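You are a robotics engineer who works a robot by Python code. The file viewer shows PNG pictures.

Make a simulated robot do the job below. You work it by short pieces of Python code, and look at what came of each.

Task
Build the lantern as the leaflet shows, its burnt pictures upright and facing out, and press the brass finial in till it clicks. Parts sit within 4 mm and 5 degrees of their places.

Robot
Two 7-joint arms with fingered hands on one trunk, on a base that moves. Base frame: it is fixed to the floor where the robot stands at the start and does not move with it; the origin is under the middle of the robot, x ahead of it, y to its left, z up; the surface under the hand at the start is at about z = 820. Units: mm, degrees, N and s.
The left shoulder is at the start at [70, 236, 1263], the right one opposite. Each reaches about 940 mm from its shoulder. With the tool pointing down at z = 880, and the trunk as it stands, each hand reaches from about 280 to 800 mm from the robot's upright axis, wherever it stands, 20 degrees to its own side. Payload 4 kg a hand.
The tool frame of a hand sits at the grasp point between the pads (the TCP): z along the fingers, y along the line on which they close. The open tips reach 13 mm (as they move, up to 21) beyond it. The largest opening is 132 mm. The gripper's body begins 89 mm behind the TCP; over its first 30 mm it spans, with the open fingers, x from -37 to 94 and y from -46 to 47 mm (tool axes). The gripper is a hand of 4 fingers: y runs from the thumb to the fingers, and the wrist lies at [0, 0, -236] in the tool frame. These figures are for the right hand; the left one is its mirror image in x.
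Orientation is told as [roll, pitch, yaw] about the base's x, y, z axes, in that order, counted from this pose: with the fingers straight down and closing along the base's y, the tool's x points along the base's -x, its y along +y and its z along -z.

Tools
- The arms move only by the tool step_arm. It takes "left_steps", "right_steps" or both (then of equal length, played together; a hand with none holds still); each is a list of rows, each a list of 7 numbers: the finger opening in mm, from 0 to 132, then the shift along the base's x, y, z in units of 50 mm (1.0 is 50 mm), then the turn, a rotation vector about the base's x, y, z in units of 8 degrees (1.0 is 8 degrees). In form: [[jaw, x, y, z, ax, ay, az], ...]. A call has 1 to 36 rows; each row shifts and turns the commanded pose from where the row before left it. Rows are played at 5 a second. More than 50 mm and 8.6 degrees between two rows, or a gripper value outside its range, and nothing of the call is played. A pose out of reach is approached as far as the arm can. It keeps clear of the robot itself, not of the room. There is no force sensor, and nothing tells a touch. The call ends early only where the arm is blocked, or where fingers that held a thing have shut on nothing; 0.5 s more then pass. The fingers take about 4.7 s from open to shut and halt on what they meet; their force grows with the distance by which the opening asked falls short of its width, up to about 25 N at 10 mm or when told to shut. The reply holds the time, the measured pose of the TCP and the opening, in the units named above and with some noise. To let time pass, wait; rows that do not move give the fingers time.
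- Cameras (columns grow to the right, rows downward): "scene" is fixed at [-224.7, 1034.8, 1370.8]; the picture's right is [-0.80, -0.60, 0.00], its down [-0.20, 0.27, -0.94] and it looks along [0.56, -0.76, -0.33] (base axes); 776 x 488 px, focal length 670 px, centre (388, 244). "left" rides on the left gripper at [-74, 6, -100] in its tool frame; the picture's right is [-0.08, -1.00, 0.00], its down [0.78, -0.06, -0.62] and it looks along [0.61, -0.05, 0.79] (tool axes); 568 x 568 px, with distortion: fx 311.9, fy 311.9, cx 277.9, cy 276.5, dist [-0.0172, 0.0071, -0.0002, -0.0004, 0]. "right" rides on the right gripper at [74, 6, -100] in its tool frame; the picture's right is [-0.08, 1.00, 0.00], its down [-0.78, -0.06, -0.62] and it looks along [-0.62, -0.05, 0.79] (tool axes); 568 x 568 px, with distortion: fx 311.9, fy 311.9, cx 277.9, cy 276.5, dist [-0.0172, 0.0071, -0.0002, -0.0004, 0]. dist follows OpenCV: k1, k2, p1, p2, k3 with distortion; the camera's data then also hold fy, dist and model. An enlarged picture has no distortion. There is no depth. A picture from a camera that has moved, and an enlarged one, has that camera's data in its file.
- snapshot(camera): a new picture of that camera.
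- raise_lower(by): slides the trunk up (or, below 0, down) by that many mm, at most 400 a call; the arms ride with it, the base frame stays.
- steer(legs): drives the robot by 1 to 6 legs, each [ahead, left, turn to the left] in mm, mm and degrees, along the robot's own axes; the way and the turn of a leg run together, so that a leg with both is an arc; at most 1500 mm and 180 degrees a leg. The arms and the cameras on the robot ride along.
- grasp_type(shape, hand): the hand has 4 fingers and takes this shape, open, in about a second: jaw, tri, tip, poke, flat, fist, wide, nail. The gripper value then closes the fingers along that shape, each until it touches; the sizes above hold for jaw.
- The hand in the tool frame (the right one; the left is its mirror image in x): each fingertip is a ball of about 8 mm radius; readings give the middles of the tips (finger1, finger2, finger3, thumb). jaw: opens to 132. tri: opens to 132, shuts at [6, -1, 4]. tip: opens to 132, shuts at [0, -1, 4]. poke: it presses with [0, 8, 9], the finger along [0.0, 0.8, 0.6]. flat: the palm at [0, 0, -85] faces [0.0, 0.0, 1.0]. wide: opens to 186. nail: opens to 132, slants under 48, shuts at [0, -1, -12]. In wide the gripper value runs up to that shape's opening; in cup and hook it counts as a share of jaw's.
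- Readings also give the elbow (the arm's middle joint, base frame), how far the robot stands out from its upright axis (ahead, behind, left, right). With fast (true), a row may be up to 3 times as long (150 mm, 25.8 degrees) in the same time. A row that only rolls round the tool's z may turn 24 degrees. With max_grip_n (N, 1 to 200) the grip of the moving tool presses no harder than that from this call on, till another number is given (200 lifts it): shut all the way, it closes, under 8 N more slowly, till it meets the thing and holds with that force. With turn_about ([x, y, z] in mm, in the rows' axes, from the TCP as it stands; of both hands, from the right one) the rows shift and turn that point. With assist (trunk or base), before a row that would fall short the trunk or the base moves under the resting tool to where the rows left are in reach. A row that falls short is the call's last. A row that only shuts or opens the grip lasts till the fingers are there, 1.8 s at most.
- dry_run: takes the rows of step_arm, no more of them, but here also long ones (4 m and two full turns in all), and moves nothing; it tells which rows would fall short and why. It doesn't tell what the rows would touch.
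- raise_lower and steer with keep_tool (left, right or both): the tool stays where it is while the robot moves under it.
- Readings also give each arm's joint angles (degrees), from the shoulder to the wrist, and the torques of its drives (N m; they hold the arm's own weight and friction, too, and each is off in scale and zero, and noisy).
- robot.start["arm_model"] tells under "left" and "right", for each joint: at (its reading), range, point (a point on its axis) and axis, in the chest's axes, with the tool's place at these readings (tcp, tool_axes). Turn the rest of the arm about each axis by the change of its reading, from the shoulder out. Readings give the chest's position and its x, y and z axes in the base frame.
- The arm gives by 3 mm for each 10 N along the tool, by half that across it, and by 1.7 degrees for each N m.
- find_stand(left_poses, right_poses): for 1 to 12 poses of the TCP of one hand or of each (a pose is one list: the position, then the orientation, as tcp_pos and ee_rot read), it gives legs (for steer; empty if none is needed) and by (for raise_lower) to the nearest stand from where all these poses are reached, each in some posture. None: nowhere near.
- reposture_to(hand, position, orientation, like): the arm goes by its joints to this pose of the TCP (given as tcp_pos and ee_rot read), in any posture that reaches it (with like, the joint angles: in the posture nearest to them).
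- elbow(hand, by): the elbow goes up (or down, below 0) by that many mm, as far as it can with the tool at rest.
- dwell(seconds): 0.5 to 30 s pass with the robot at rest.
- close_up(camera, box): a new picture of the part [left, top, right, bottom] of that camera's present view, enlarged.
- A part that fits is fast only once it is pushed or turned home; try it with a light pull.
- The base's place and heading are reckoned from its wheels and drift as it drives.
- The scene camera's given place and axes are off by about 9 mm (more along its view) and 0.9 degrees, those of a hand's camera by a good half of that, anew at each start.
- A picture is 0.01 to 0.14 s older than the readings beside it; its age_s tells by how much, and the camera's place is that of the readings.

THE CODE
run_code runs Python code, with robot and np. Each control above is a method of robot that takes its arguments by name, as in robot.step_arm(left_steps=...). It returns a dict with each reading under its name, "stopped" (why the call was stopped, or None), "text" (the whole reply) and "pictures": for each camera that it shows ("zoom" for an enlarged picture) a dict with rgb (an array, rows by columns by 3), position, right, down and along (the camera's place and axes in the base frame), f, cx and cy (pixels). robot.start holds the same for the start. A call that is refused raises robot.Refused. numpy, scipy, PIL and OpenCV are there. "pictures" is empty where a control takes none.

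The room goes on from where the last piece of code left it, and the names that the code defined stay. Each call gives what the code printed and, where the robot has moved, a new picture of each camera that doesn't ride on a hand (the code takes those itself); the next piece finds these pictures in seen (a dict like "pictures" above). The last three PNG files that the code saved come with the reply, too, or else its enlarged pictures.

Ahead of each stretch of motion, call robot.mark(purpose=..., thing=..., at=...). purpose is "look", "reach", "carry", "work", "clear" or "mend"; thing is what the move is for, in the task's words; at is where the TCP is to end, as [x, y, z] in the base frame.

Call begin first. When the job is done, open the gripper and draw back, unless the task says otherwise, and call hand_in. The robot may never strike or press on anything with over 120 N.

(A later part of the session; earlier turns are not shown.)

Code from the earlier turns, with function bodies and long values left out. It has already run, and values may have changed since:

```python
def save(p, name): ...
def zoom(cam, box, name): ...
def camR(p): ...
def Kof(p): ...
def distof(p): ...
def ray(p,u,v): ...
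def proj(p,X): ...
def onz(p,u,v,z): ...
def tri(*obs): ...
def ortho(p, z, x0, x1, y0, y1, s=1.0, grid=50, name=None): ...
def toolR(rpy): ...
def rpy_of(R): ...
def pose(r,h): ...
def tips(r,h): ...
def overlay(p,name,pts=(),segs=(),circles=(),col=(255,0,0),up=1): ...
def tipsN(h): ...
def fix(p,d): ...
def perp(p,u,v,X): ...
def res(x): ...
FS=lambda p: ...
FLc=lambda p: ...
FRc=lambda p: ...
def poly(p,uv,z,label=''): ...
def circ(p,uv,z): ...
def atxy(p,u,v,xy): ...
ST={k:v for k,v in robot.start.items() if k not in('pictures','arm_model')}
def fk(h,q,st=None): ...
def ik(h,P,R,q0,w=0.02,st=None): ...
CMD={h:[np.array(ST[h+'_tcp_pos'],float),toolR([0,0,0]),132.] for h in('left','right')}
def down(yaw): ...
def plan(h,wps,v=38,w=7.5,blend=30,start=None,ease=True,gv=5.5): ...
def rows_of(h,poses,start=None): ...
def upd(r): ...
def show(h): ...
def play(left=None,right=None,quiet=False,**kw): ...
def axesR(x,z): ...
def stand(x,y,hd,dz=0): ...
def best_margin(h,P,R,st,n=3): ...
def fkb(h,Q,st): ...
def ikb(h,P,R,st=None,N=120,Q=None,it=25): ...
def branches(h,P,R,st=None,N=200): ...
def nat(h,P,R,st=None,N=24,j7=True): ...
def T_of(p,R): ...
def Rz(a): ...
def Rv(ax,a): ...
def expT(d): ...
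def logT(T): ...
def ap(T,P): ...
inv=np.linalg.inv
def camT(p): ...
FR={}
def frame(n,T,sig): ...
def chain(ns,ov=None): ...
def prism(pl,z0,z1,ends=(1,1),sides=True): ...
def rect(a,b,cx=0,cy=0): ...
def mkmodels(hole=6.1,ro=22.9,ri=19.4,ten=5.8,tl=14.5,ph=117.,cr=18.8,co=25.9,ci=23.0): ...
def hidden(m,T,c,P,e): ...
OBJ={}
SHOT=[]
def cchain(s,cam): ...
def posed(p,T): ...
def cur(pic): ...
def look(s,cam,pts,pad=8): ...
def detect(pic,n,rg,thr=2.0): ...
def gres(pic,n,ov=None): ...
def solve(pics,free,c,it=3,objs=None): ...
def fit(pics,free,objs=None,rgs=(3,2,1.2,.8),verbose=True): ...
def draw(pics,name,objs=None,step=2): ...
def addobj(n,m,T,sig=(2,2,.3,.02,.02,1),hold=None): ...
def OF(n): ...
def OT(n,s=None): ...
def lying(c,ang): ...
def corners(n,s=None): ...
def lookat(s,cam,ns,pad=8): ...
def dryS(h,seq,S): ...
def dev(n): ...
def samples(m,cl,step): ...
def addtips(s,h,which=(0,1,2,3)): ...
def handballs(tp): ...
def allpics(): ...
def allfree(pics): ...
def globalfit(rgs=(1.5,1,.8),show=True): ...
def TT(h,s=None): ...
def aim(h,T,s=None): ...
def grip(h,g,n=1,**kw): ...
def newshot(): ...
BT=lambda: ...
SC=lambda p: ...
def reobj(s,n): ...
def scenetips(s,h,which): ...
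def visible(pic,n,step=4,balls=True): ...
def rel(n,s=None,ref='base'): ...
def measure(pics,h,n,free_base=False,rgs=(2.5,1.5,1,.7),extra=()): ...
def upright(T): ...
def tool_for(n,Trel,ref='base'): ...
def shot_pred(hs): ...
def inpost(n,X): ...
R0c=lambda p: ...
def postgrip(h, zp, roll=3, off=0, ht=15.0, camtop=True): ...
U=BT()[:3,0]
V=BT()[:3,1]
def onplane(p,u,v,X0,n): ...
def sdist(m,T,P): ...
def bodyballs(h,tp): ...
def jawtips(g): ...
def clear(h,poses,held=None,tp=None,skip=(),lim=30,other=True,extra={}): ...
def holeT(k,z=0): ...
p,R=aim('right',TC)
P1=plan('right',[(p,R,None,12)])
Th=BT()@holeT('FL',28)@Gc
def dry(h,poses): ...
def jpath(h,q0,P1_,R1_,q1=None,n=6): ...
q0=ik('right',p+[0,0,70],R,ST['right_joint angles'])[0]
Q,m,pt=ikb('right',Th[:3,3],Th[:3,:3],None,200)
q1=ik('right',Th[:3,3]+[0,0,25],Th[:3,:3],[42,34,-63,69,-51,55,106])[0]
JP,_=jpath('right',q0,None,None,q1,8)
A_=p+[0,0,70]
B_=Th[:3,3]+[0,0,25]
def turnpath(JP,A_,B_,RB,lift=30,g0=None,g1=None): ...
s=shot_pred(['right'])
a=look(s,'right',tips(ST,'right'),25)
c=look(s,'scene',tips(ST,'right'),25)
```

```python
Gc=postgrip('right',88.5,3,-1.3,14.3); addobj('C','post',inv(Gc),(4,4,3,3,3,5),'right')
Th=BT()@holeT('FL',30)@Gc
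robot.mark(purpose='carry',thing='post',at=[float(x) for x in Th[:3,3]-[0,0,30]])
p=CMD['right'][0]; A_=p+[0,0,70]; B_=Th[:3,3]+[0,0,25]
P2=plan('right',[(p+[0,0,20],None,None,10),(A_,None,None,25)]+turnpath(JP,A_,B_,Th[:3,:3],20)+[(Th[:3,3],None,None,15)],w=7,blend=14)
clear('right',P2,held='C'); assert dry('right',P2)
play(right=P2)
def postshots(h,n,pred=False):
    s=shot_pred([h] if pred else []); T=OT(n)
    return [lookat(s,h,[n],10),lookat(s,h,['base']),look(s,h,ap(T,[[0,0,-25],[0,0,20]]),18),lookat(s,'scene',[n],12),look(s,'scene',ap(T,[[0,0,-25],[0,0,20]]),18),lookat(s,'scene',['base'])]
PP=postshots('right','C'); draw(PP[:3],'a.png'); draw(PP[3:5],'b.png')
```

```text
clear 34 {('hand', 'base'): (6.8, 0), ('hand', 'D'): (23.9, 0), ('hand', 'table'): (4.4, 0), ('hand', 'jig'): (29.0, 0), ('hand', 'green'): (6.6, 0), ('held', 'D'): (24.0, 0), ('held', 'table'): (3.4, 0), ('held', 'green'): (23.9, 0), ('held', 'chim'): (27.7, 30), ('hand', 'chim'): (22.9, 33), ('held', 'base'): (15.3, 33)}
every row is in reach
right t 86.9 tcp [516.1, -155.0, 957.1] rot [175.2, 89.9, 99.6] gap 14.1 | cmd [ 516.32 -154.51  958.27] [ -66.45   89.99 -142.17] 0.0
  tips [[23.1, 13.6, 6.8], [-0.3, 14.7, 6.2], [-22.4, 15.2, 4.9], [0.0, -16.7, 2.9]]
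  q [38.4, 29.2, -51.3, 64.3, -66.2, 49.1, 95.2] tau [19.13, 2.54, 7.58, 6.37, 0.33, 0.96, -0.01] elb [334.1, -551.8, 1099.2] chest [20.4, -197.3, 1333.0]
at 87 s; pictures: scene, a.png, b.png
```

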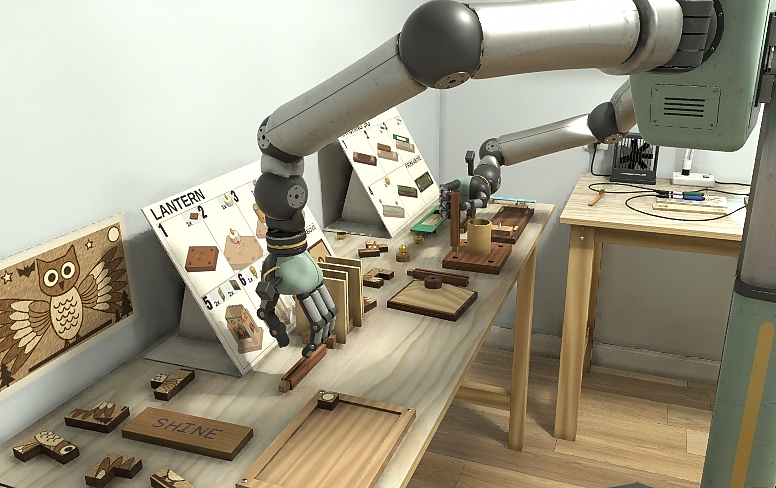

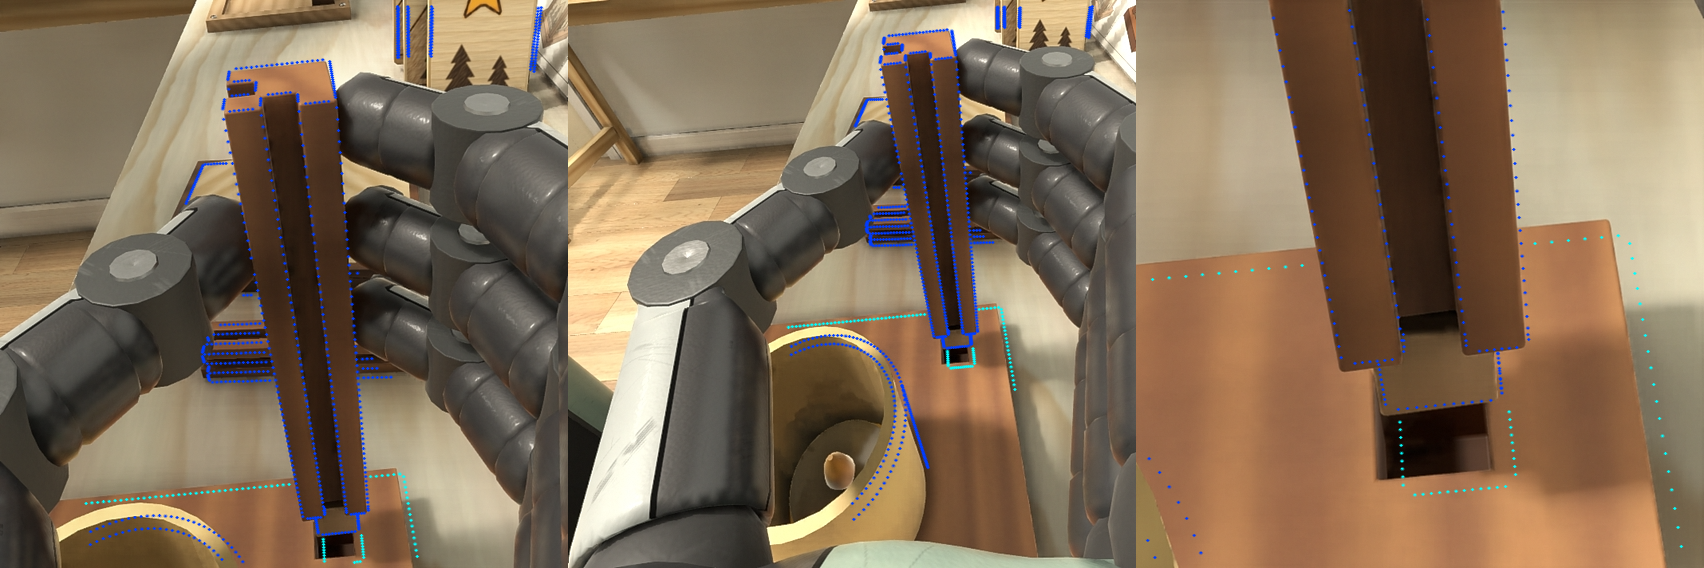

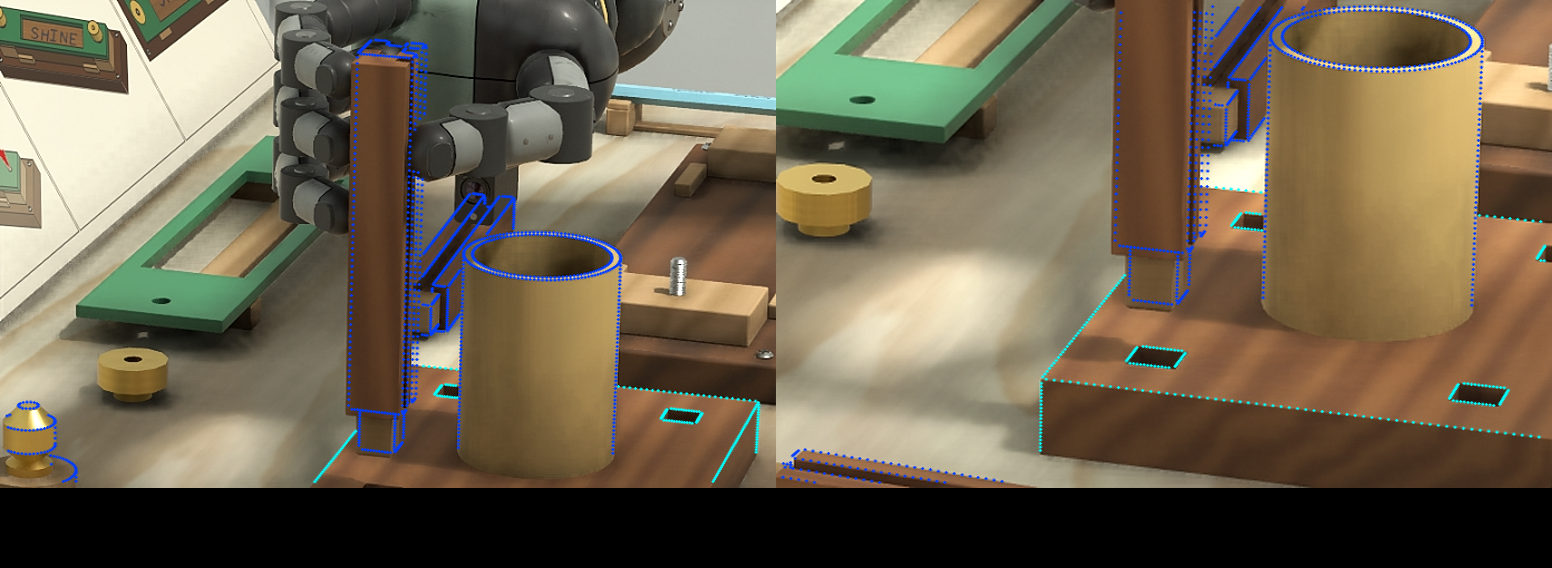

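```python
def mpost(PP,h,n,hole,rgs=(3.5,2.5,1.5,1),extra=('chim',),name='a.png',rg2=(1.5,1)):
    s=SHOT[-1]; hk=f"{h}{s['k']}"; P=[p for p in PP if p]; H=[p for p in P if p['cam']==h]
    fit(H,[hk],objs=['base',*extra],rgs=rgs,verbose=False)
    fit(H,[OF(n)],objs=[n],rgs=rg2,verbose=False)
    fit(P,[hk,OF(n)],objs=['base',n,*[e for e in extra if e!='chim']],rgs=(1.5,1,.6),verbose=False)
    print(' fit',[(p['cam'][0],{k:(len(p['G'][k]['P']),round(float(np.median(abs(gres(p,k)))),2)) for k in p['G'] if k in('base',n)}) for p in P])
    E=inv(holeT(hole))@rel(n); print(' tool dev',dev(hk),'grip',dev(OF(n))); print(' shoulder',logT(E),'tip',ap(E,[0,0,-14.7]))
    if name: draw([PP[2],PP[4]],name,objs=['base',n])
    return E
E=mpost(PP,'right','C','FL',extra=('chim','B'))
```

```text
fit [('r', {'base': (40, 0.06), 'C': (182, 0.14)}), ('r', {'base': (44, 0.18), 'C': (183, 0.15)}), ('r', {'base': (30, 0.12), 'C': (74, 0.11)}), ('s', {'base': (96, 0.14), 'C': (223, 0.15)}), ('s', {'base': (134, 0.17), 'C': (121, 0.13)}), ('s', {'base': (217, 0.16), 'C': (84, 0.12)})]
 tool dev [-1.51  2.54 -1.13 -0.09 -0.05  0.  ] grip [-0.28 -0.75 -1.12 -0.21 -0.96  2.47]
 shoulder [ 0.55  1.13 28.7   0.04 -0.9   2.5 ] tip [ 0.78  1.15 14.  ]
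at 87 s; pictures: a.png
```

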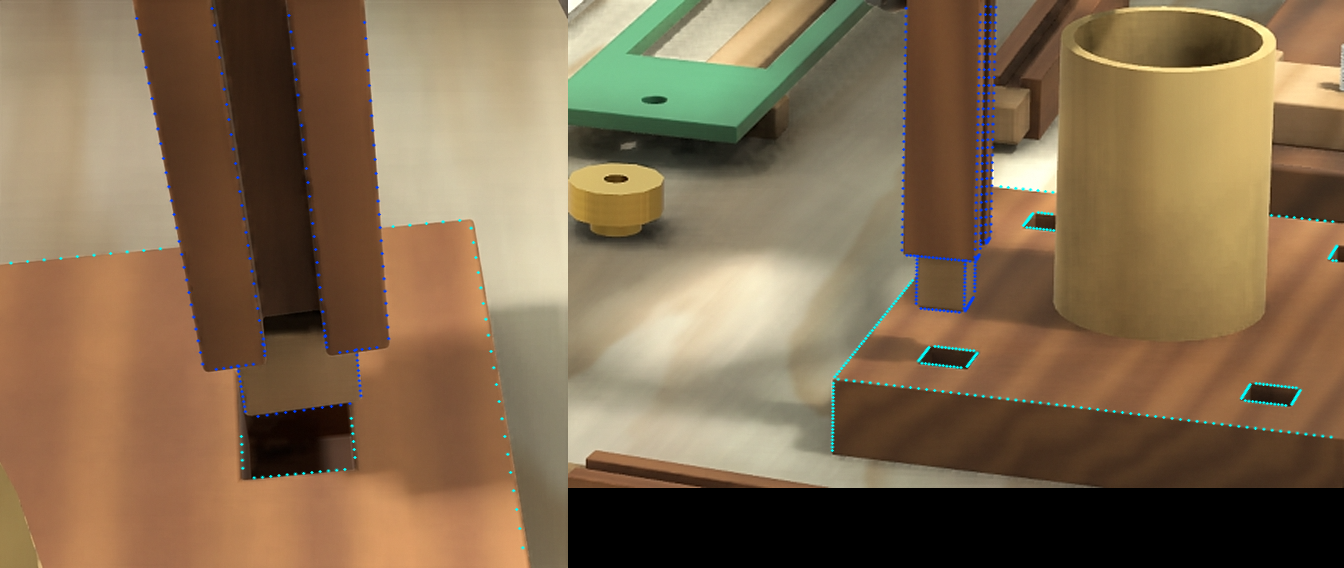

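```python
def regrip(n,h,sig=(1,1,1,1,1,2)): addobj(n,OBJ[n][0],FR[OF(n)]['T'],sig,h)
p,R=aim('right',tool_for('C',holeT('FL',16.7)))
play(right=plan('right',[(p,R,None,5)]),quiet=True)
regrip('C','right'); PP=postshots('right','C',True); E=mpost(PP,'right','C','FL',rgs=(2,1.5,1),extra=('B',))
```

```text
fit [('r', {'base': (28, 0.1), 'C': (182, 0.13)}), ('r', {'base': (30, 0.15), 'C': (183, 0.16)}), ('r', {'base': (24, 0.1), 'C': (73, 0.13)}), ('s', {'base': (152, 0.12), 'C': (225, 0.17)}), ('s', {'base': (114, 0.16), 'C': (119, 0.13)}), ('s', {'base': (204, 0.16), 'C': (103, 0.14)})]
 tool dev [-0.91  2.26 -1.55  0.04 -0.17  0.04] grip [-0.4   1.19  0.09  0.71  0.41  0.52]
 shoulder [ 0.26  1.05 16.87  0.49  0.05  0.63] tip [0.25 1.17 2.17]
at 89 s; pictures: scene, a.png
```

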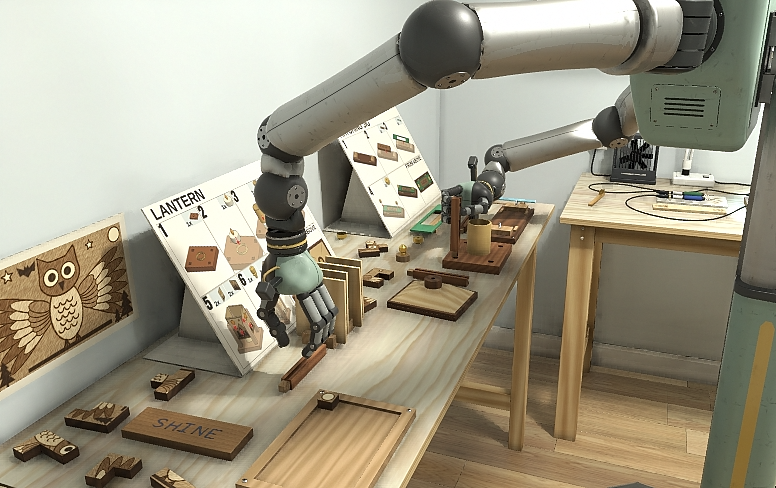

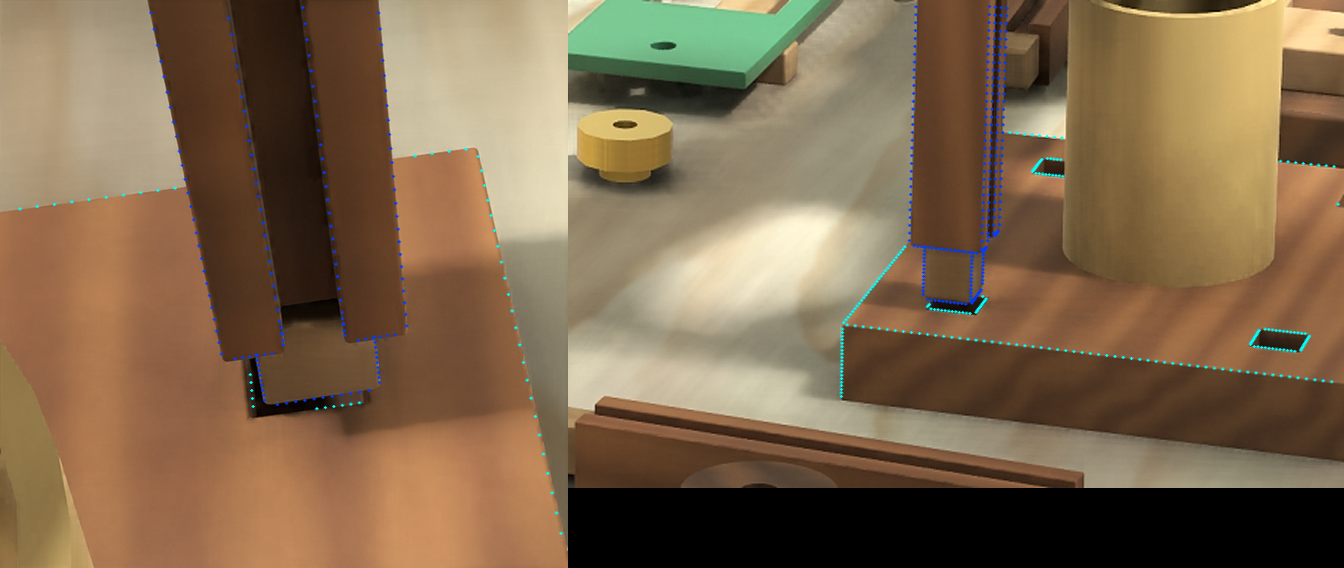

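```python
p,R=aim('right',tool_for('C',holeT('FL',15.8)))
play(right=[(p,R,0),(p-[0,0,1],R,0),(p-[0,0,2.5],R,0),(p-[0,0,4.5],R,0)])
regrip('C','right'); PP=postshots('right','C',True); E=mpost(PP,'right','C','FL',rgs=(3,2,1.5,1),extra=('B',),rg2=(2.5,1.5,1))
```

```text
right t 90.0 tcp [516.2, -156.1, 942.1] rot [-120.1, 89.1, 160.9] gap 14.3 | cmd [ 514.85 -155.6   940.6 ] [-143.02   89.01  138.11] 0
  tips [[23.8, 14.4, 4.8], [-0.3, 14.7, 6.2], [-22.4, 15.2, 4.9], [0.0, -16.7, 2.9]]
  q [34.4, 29.2, -48.5, 65.1, -63.6, 47.1, 96.1] tau [19.09, 2.64, 6.43, 6.38, 0.31, 1.13, -0.1] elb [318.6, -554.4, 1087.0] chest [20.3, -197.3, 1333.0]
 fit [('r', {'base': (23, 0.07), 'C': (176, 0.12)}), ('r', {'base': (24, 0.17), 'C': (176, 0.14)}), ('r', {'base': (18, 0.18), 'C': (66, 0.09)}), ('s', {'base': (160, 0.09), 'C': (214, 0.14)}), ('s', {'base': (106, 0.09), 'C': (106, 0.15)}), ('s', {'base': (190, 0.16), 'C': (96, 0.12)})]
 tool dev [ 0.79  2.8  -0.32 -0.   -0.02  0.01] grip [-0.28 -0.28  0.06 -0.19  0.27 -0.14]
 shoulder [-0.33 -0.06 12.35 -0.29  0.17 -0.26] tip [-0.37 -0.13 -2.35]
at 90 s; pictures: scene, a.png
```

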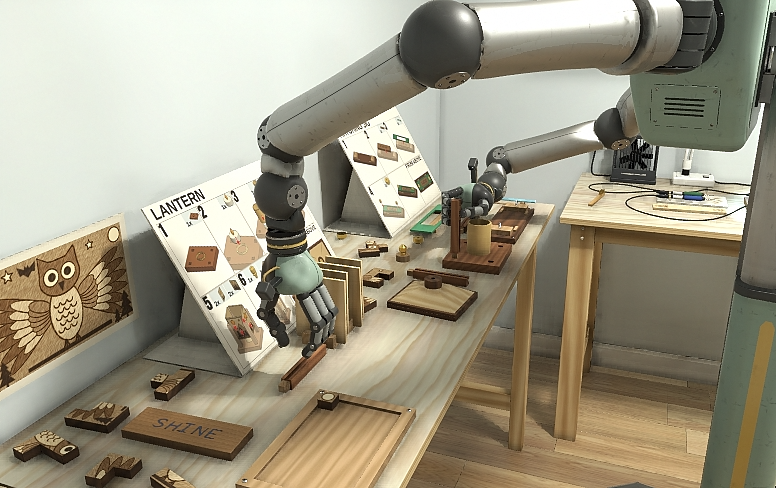

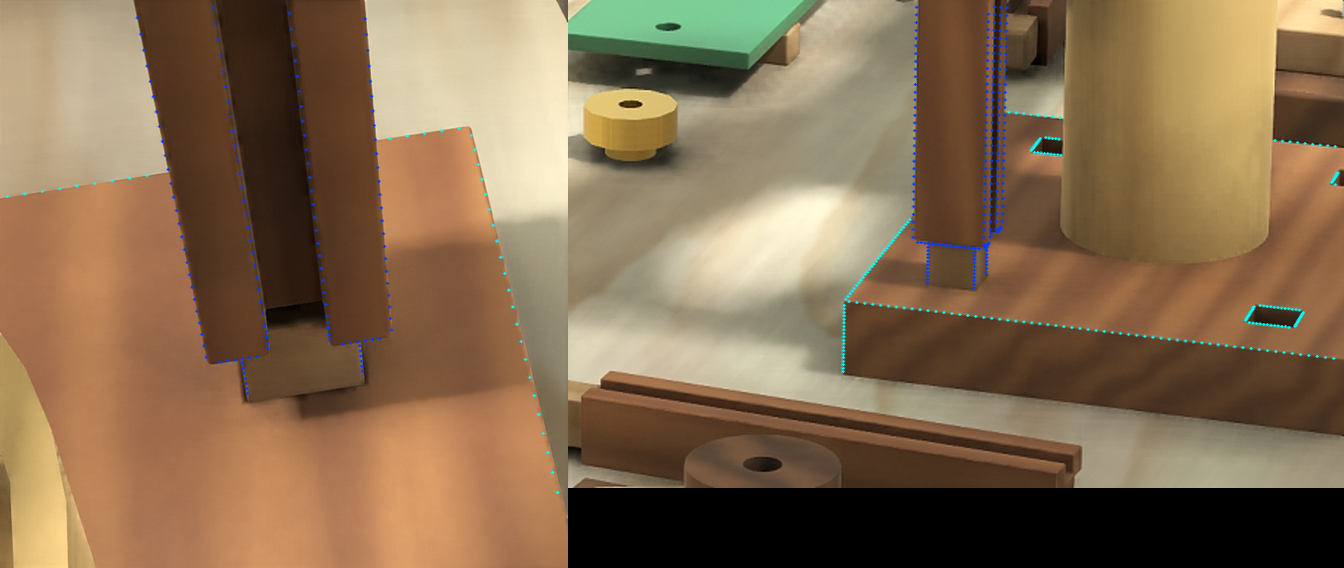

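```python
p,R=CMD['right'][:2]
robot.mark(purpose='work',thing='post',at=[float(x) for x in p-[0,0,12.4]])
play(right=plan('right',[(p-[0,0,15.5],R,None,3)]))
regrip('C','right',(2,2,3,1,1,2)); s0=SHOT[-1]; PP=postshots('right','C',False)
k=SHOT[-1]['k']; FR[f'right{k}']['T']=FR[f'right{k}']['T0']@expT(dev(f"right{s0['k']}"))
E=mpost(PP,'right','C','FL',rgs=(3,2,1.5,1),extra=('B',),rg2=(2.5,1.5,1)); draw([PP[0],PP[3]],'b.png',objs=['C','chim'])
```

```text
right t 91.8 tcp [514.6, -155.9, 925.3] rot [-139.7, 89.0, 141.5] gap 14.3 | cmd [ 514.85 -155.6   925.1 ] [-143.02   89.01  138.11] 0.0
  tips [[23.8, 14.4, 4.8], [-0.3, 14.7, 6.2], [-23.1, 14.0, 4.6], [0.0, -16.7, 2.9]]
  q [36.1, 27.9, -51.9, 60.4, -63.7, 50.0, 93.0] tau [17.84, 4.52, 5.99, 5.21, 0.16, 0.24, -0.04] elb [328.1, -544.3, 1086.8] chest [19.5, -196.6, 1332.9]
 fit [('r', {'base': (24, 0.04), 'C': (147, 0.2)}), ('r', {'base': (25, 0.1), 'C': (149, 0.23)}), ('r', {'base': (19, 0.04), 'C': (46, 0.13)}), ('s', {'base': (186, 0.1), 'C': (154, 0.12)}), ('s', {'base': (106, 0.11), 'C': (69, 0.11)}), ('s', {'base': (190, 0.16), 'C': (77, 0.1)})]
 tool dev [-0.82  2.2  -1.2  -0.03 -0.    0.03] grip [-0.02 -1.07  1.45 -0.56  0.65  0.42]
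 shoulder [-1.98 -0.29 -3.22 -0.7   1.21  0.28] tip [ -2.29  -0.47 -17.91]
at 92 s; pictures: scene, a.png, b.png
```

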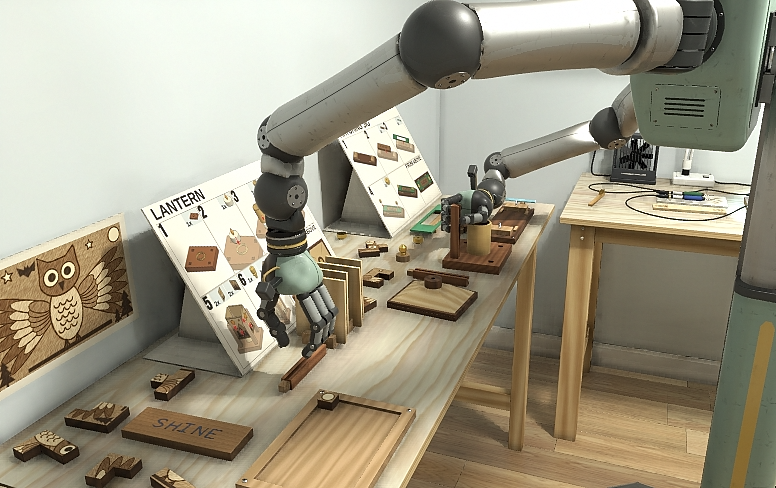

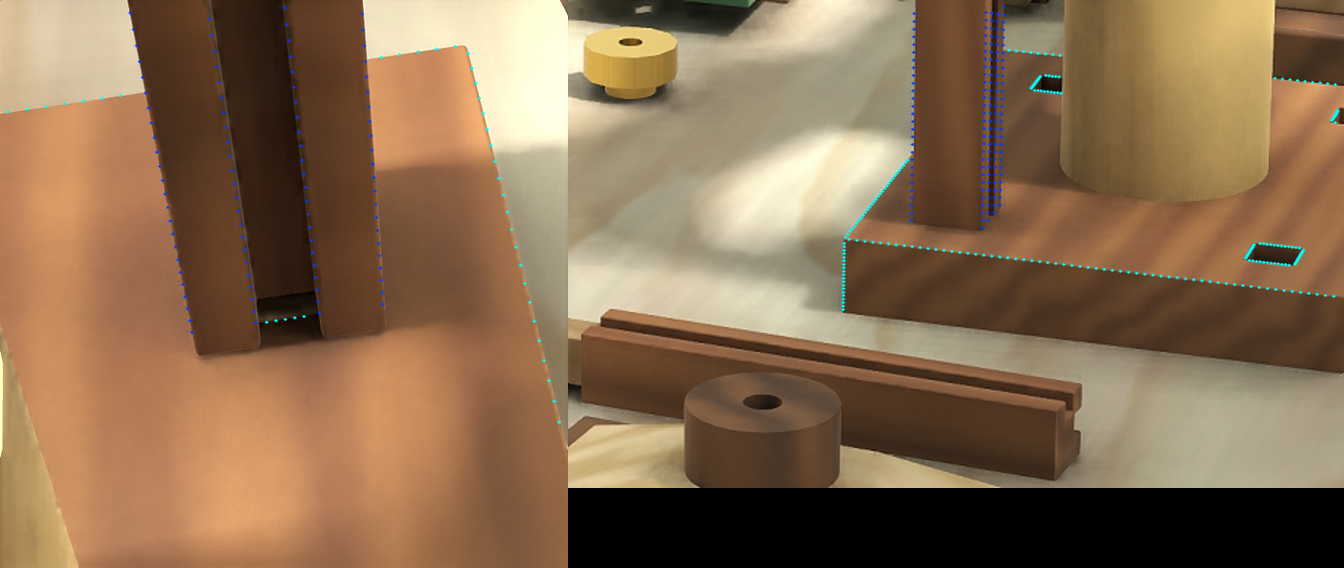

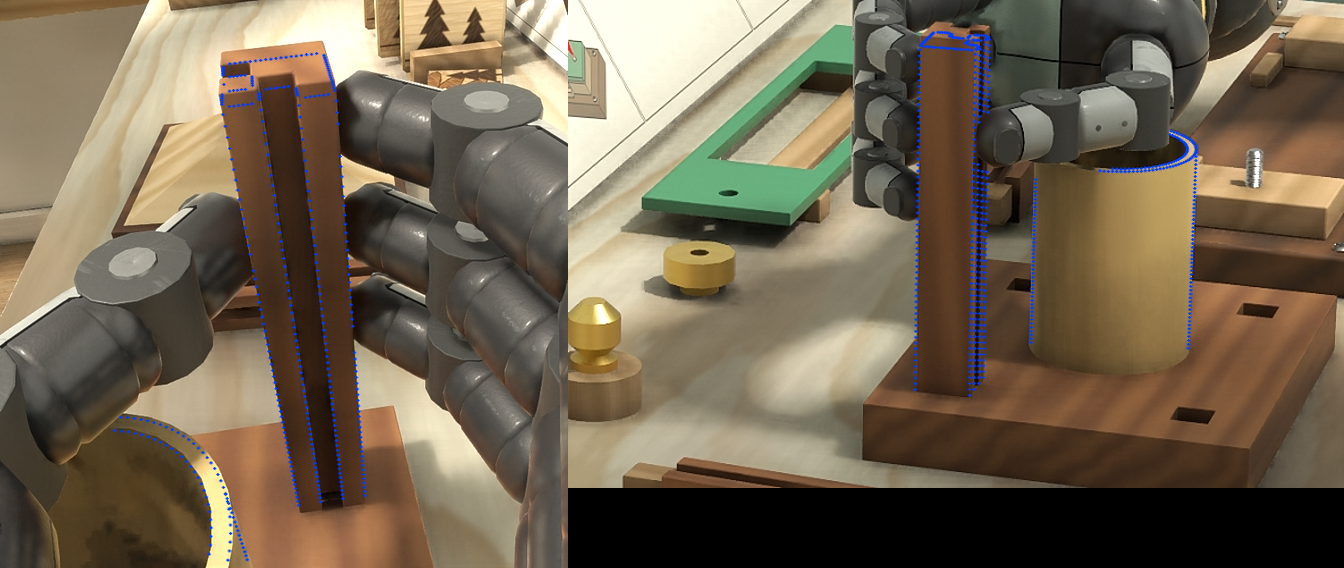

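```python
def seat(n,hole,h=None,z=0.3,name='b.png'):
    s=SHOT[-1]; addobj(n,'post',BT()@holeT(hole,z),(.5,.5,2,1,1,1.5)); reobj(s,n)
    P=[p for p in s['pics'] if p]; fit(P,[OF(n)]+([f"{h}{s['k']}"] if h else []),objs=[n,'base'],rgs=(2.5,1.5,1,.6),verbose=False)
    print(n,logT(inv(holeT(hole))@rel(n)))
seat('C','FL','right'); draw([PP[0],PP[3]],'b.png',objs=['C','chim']); print(ap(inv(BT()),TT('right')[:3,3]))
```

```text
C [-0.81 -0.02 -0.13 -0.66  1.   -0.11]
[42.42 45.77 85.46]
at 92 s; pictures: b.png
```

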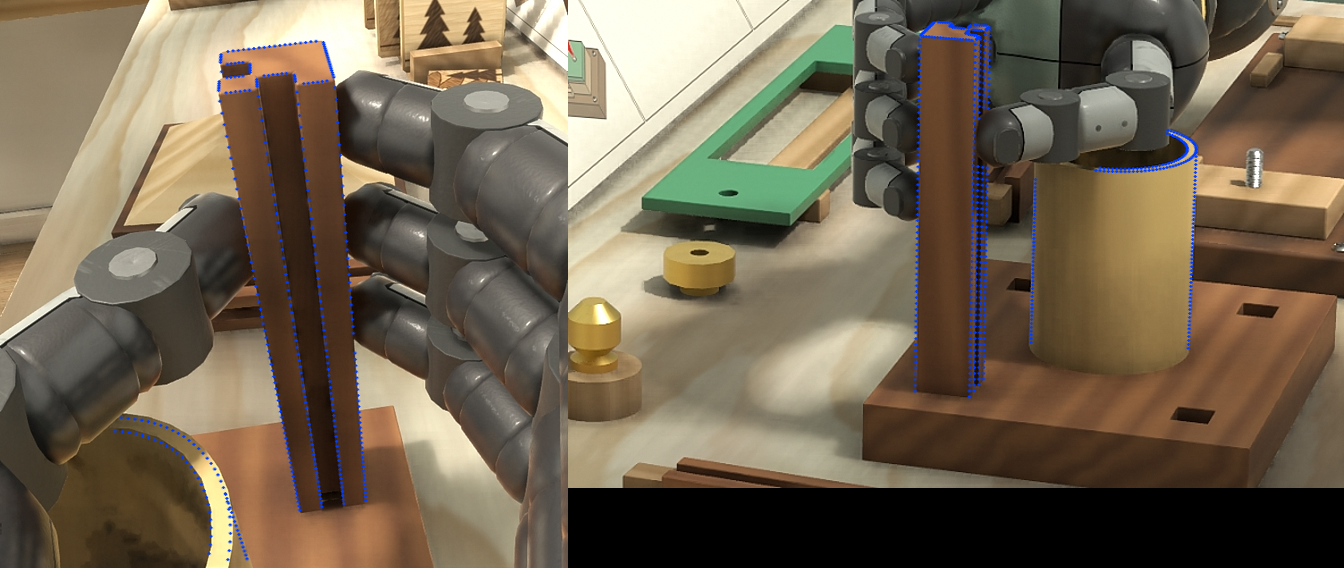

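```python
p,R=CMD['right'][:2]
play(right=plan('right',[(p+[0,0,3.5]+V*1.0-U*1.0,R,None,2)]))
s0=SHOT[-1]; PP=postshots('right','C',True)
fit([q for q in PP if q['cam']=='right'],[f"right{SHOT[-1]['k']}"],objs=['base','B','chim'],verbose=False)
seat('C','FL','right',z=1.2); draw([PP[0],PP[4]],'b.png',objs=['C']); print(ap(inv(BT()),TT('right')[:3,3]))
```

```text
right t 92.5 tcp [515.3, -155.3, 928.3] rot [-130.0, 89.0, 151.1] gap 14.6 | cmd [ 513.6  -154.94  928.6 ] [-143.02   89.01  138.11] 0.0
  tips [[23.8, 14.4, 4.8], [-0.3, 14.7, 6.2], [-22.7, 14.1, 4.9], [0.0, -16.7, 2.9]]
  q [35.5, 28.3, -51.0, 61.6, -63.7, 49.1, 93.6] tau [18.5, 3.61, 7.17, 6.78, 0.23, 1.04, -0.06] elb [322.7, -546.5, 1085.9] chest [19.8, -196.7, 1332.9]
C [-0.66 -0.08  1.32 -0.19  1.28 -0.33]
[41.59 45.45 87.28]
at 93 s; pictures: scene, b.png
```

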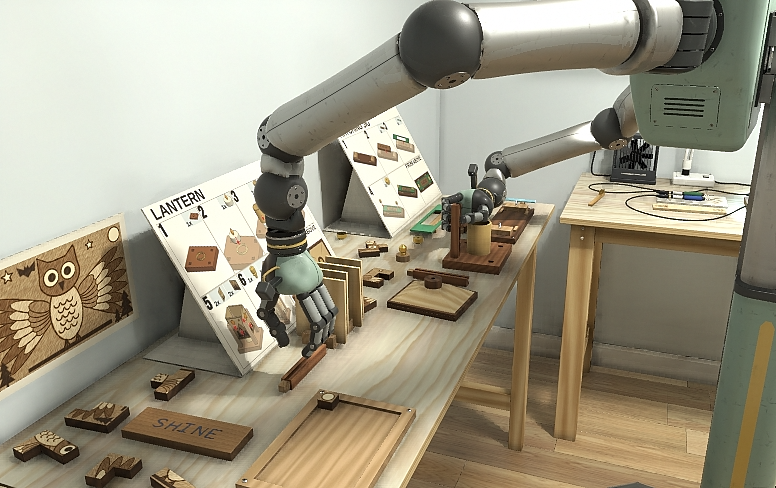

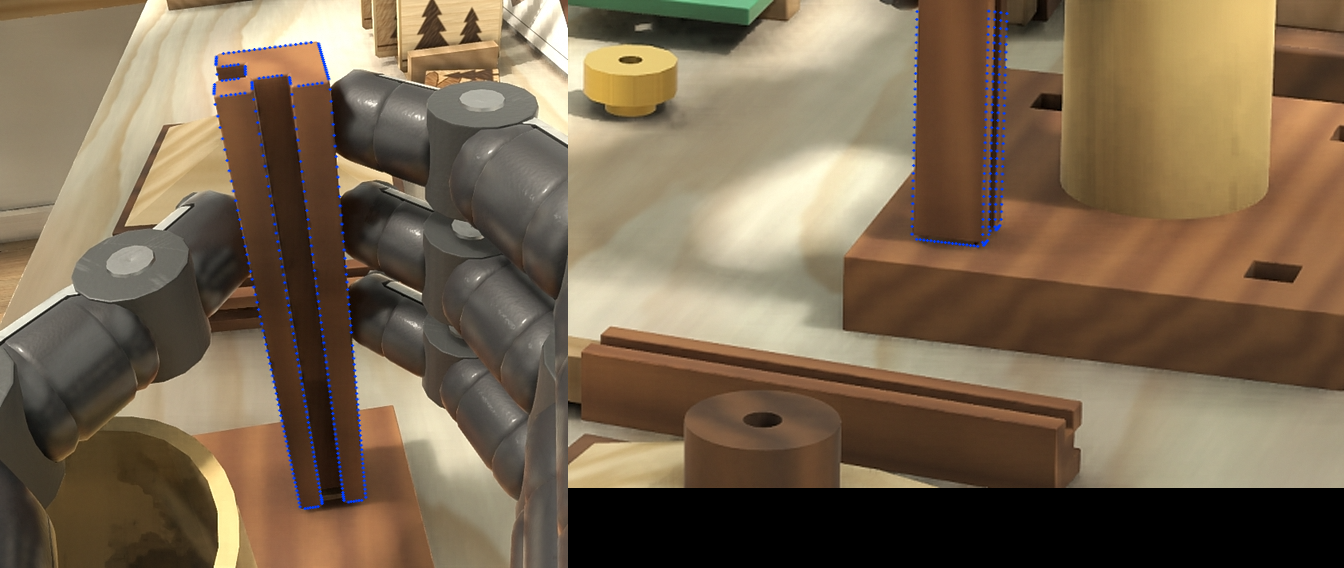

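```python
p,R=CMD['right'][:2]
play(right=[(p-[0,0,2.2]+V*1.0,R,0)],quiet=True)
robot.mark(purpose='clear',thing='post',at=[float(x) for x in p-V*35+[0,0,30]])
grip('right',33,quiet=True)
addobj('C','post',BT()@holeT('FL',0),(.5,.5,1,1,1,1.5)); s=newshot()
Gd=postgrip('right',88.5,3,0,14.7); TD=OT('D')@Gd
p=CMD['right'][0]; A_=p-V*40+[0,0,40]; B_=TD[:3,3]+[0,0,80]
qa=ik('right',A_,R,ST['right_joint angles'])[0]; qb=ik('right',B_,TD[:3,:3],[96,25,-122,74,-60,17,-45])[0]; print(qa,qb)
JP,_=jpath('right',qa,None,None,qb,8)
P2=plan('right',[(p-V*22+[0,0,12],None,None,12),(A_,None,None,20)]+turnpath(JP,A_,B_,TD[:3,:3],25)+[(TD[:3,3]+[0,0,42],None,None,20)],w=7.5,blend=14)
clear('right',P2); assert dry('right',P2)
robot.mark(purpose='reach',thing='post',at=[float(x) for x in TD[:3,3]])
play(right=P2)
s=newshot(); Rk=f"right{s['k']}"
P=[lookat(s,'right',ns) for ns in(['D'],['base','C'])]; c=lookat(s,'scene',['base','C'])
fit(P,[Rk],objs=['base','D'],rgs=(4,3,2,1)); print(dev(Rk)); fit([c],[OF('C')],objs=['C']); print(logT(inv(holeT('FL'))@rel('C')))
draw(P+[c],'a.png'); print(logT(inv(TT('right'))@TD))
```

```text
[ 36.42  33.11 -47.76  65.69 -66.79  50.57  96.09] [  98.26   30.58 -129.67   72.    -60.37   18.8   -59.68]
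clear 34 {('hand', 'C'): (6.0, 0), ('hand', 'chim'): (6.7, 0), ('hand', 'jig'): (26.5, 0), ('hand', 'D'): (29.0, 33)}
every row is in reach
right t 101.6 tcp [649.2, -435.6, 876.2] rot [3.0, -0.2, 108.6] gap 32.3 | cmd [ 647.82 -435.07  876.31] [  2.98  -0.01 108.58] 33.0
  tips [[22.9, 23.9, 5.7], [-0.2, 24.2, 4.4], [-23.1, 24.1, 5.5], [0.8, -25.7, 3.9]]
  q [91.7, 31.1, -123.9, 68.6, -61.8, 14.3, -62.7] tau [24.91, -0.6, 7.46, -1.02, -0.01, -0.16, -0.05] elb [436.7, -548.2, 1325.9] chest [20.6, -197.4, 1332.5]
  right 26 {'D': (188, 0.08)}
  right 26 {'base': (83, 0.14)}
[ 1.66  0.19 -0.33 -0.05  0.2   0.17]
  scene 26 {'C': (190, 0.14)}
[-0.01  0.05 -0.55  0.04 -0.12  1.33]
[-0.99 -2.01 43.29  0.02  0.    0.07]
at 102 s; pictures: scene, a.png
```

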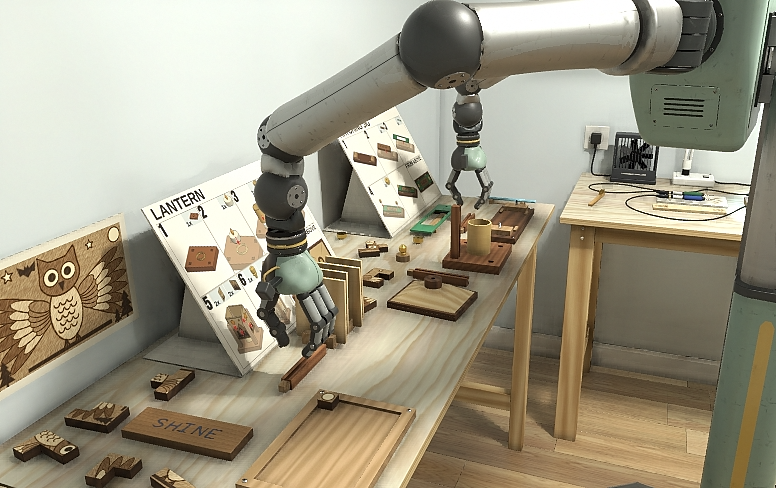

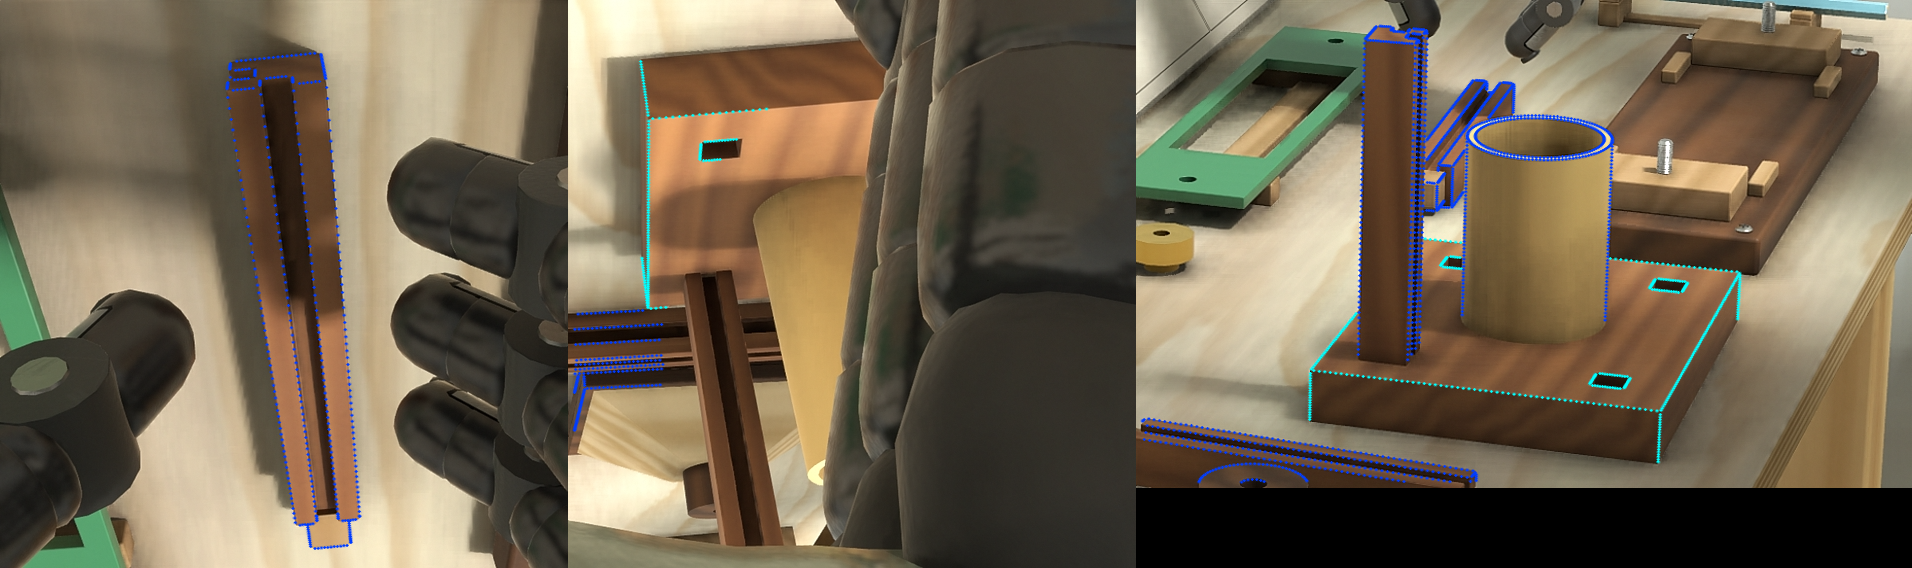

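```python
TD=OT('D')@postgrip('right',88.5,3,-1,14.6); p,R=aim('right',TD)
P1=plan('right',[(p,R,None,12)]); clear('right',P1,skip=['D'])
Gd=postgrip('right',89,1,-1,14.3); Th=BT()@holeT('FR',28)@Gd
A_=p+[0,0,75]; B_=Th[:3,3]+[0,0,25]-V*8
qa=ik('right',A_,R,ST['right_joint angles'])[0]
Q,m,pt=ikb('right',B_,Th[:3,:3],None,200)
for q,mm,e in sorted(zip(Q.round().tolist(),m.round(),pt[:,3].round()),key=lambda a:a[0][0])[::4]:
    if mm>10: print(q,mm,e)
print(qa)
```

```text
clear 6 {('hand', 'jig'): (-0.3, 5), ('hand', 'green'): (5.1, 5), ('hand', 'table'): (-0.3, 5)}
[-30.0, -9.0, -5.0, 118.0, -10.0, -0.0, 80.0] 14.0 [ -37. -383. 1020.]
[-27.0, 5.0, -17.0, 118.0, 7.0, -0.0, 87.0] 26.0 [ -18. -458. 1011.]
[-15.0, 26.0, -41.0, 117.0, 36.0, -4.0, 99.0] 27.0 [  65. -566. 1018.]
[-12.0, 29.0, -45.0, 117.0, 39.0, -5.0, 100.0] 27.0 [  79. -575. 1021.]
[-8.0, 32.0, -52.0, 116.0, 46.0, -6.0, 103.0] 28.0 [ 106. -591. 1027.]
[7.0, 39.0, -72.0, 115.0, 61.0, -11.0, 108.0] 23.0 [ 175. -613. 1048.]
[17.0, 41.0, -86.0, 114.0, 70.0, -15.0, 111.0] 14.0 [ 218. -616. 1063.]
[19.0, 41.0, -88.0, 113.0, 72.0, -16.0, 111.0] 12.0 [ 225. -615. 1066.]
[  94.8    32.08 -123.34   70.95  -64.38   14.97  -62.26]
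at 102 s; pictures: none, as the robot has not moved
```

```python
qb=ik('right',B_,Th[:3,:3],[-10,30,-48,116,42,-6,101])[0]
JP,_=jpath('right',qa,None,None,qb,8)
P2=plan('right',[(p+[0,0,20],None,None,10),(A_,None,None,25)]+turnpath(JP,A_,B_,Th[:3,:3],25)+[(Th[:3,3],None,None,15)],w=7,blend=14,start=(p,R,0))
assert dry('right',P1+P2)
fD=OF('D'); addobj('D','post',inv(Gd),(4,4,3,3,3,5),'right')
clear('right',P2,held='D',tp=jawtips(16))
play(right=P1,quiet=True)
grip('right',0,max_grip_n=8)
tp=np.array(ST['right_fingertips']); assert tp[1,1]-tp[3,1]>28
robot.mark(purpose='carry',thing='post',at=[float(x) for x in Th[:3,3]-[0,0,28]])
play(right=P2)
PP=postshots('right','D'); draw(PP[:3],'a.png'); draw(PP[3:5],'b.png')
```

```text
every row is in reach
clear 44 {('hand', 'table'): (3.6, 0), ('hand', 'jig'): (6.2, 0), ('hand', 'green'): (11.6, 0), ('held', 'table'): (1.9, 0), ('held', 'base'): (13.3, 43), ('held', 'chim'): (26.6, 43)}
right t 104.6 tcp [648.3, -435.6, 835.2] rot [2.9, -0.2, 108.5] gap 15.4 | cmd [ 646.3  -434.52  832.92] [  2.97  -0.   108.5 ] 0
  tips [[22.9, 13.6, 4.1], [-0.4, 13.5, 4.7], [-22.4, 14.6, 4.9], [0.4, -17.0, 2.9]]
  q [86.7, 29.0, -124.4, 63.9, -58.2, 13.7, -63.7] tau [23.0, -0.52, 5.63, -1.45, -0.36, 0.1, -0.02] elb [436.2, -540.3, 1297.9] chest [20.6, -197.2, 1332.4]
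right t 114.4 tcp [539.7, -250.5, 956.9] rot [19.7, 89.8, -144.0] gap 13.6 | cmd [ 539.58 -251.62  956.78] [  21.55   89.99 -142.17] 0.0
  tips [[22.9, 13.6, 4.1], [-0.4, 13.5, 4.7], [-22.4, 14.6, 4.9], [-0.3, -18.0, 4.4]]
  q [-13.9, 25.3, -43.1, 112.3, 37.3, -0.8, 99.5] tau [4.82, 0.57, 2.57, 10.06, 0.33, 1.22, -0.04] elb [68.4, -557.9, 1013.5] chest [19.0, -197.6, 1332.7]
at 114 s; pictures: scene, a.png, b.png
```

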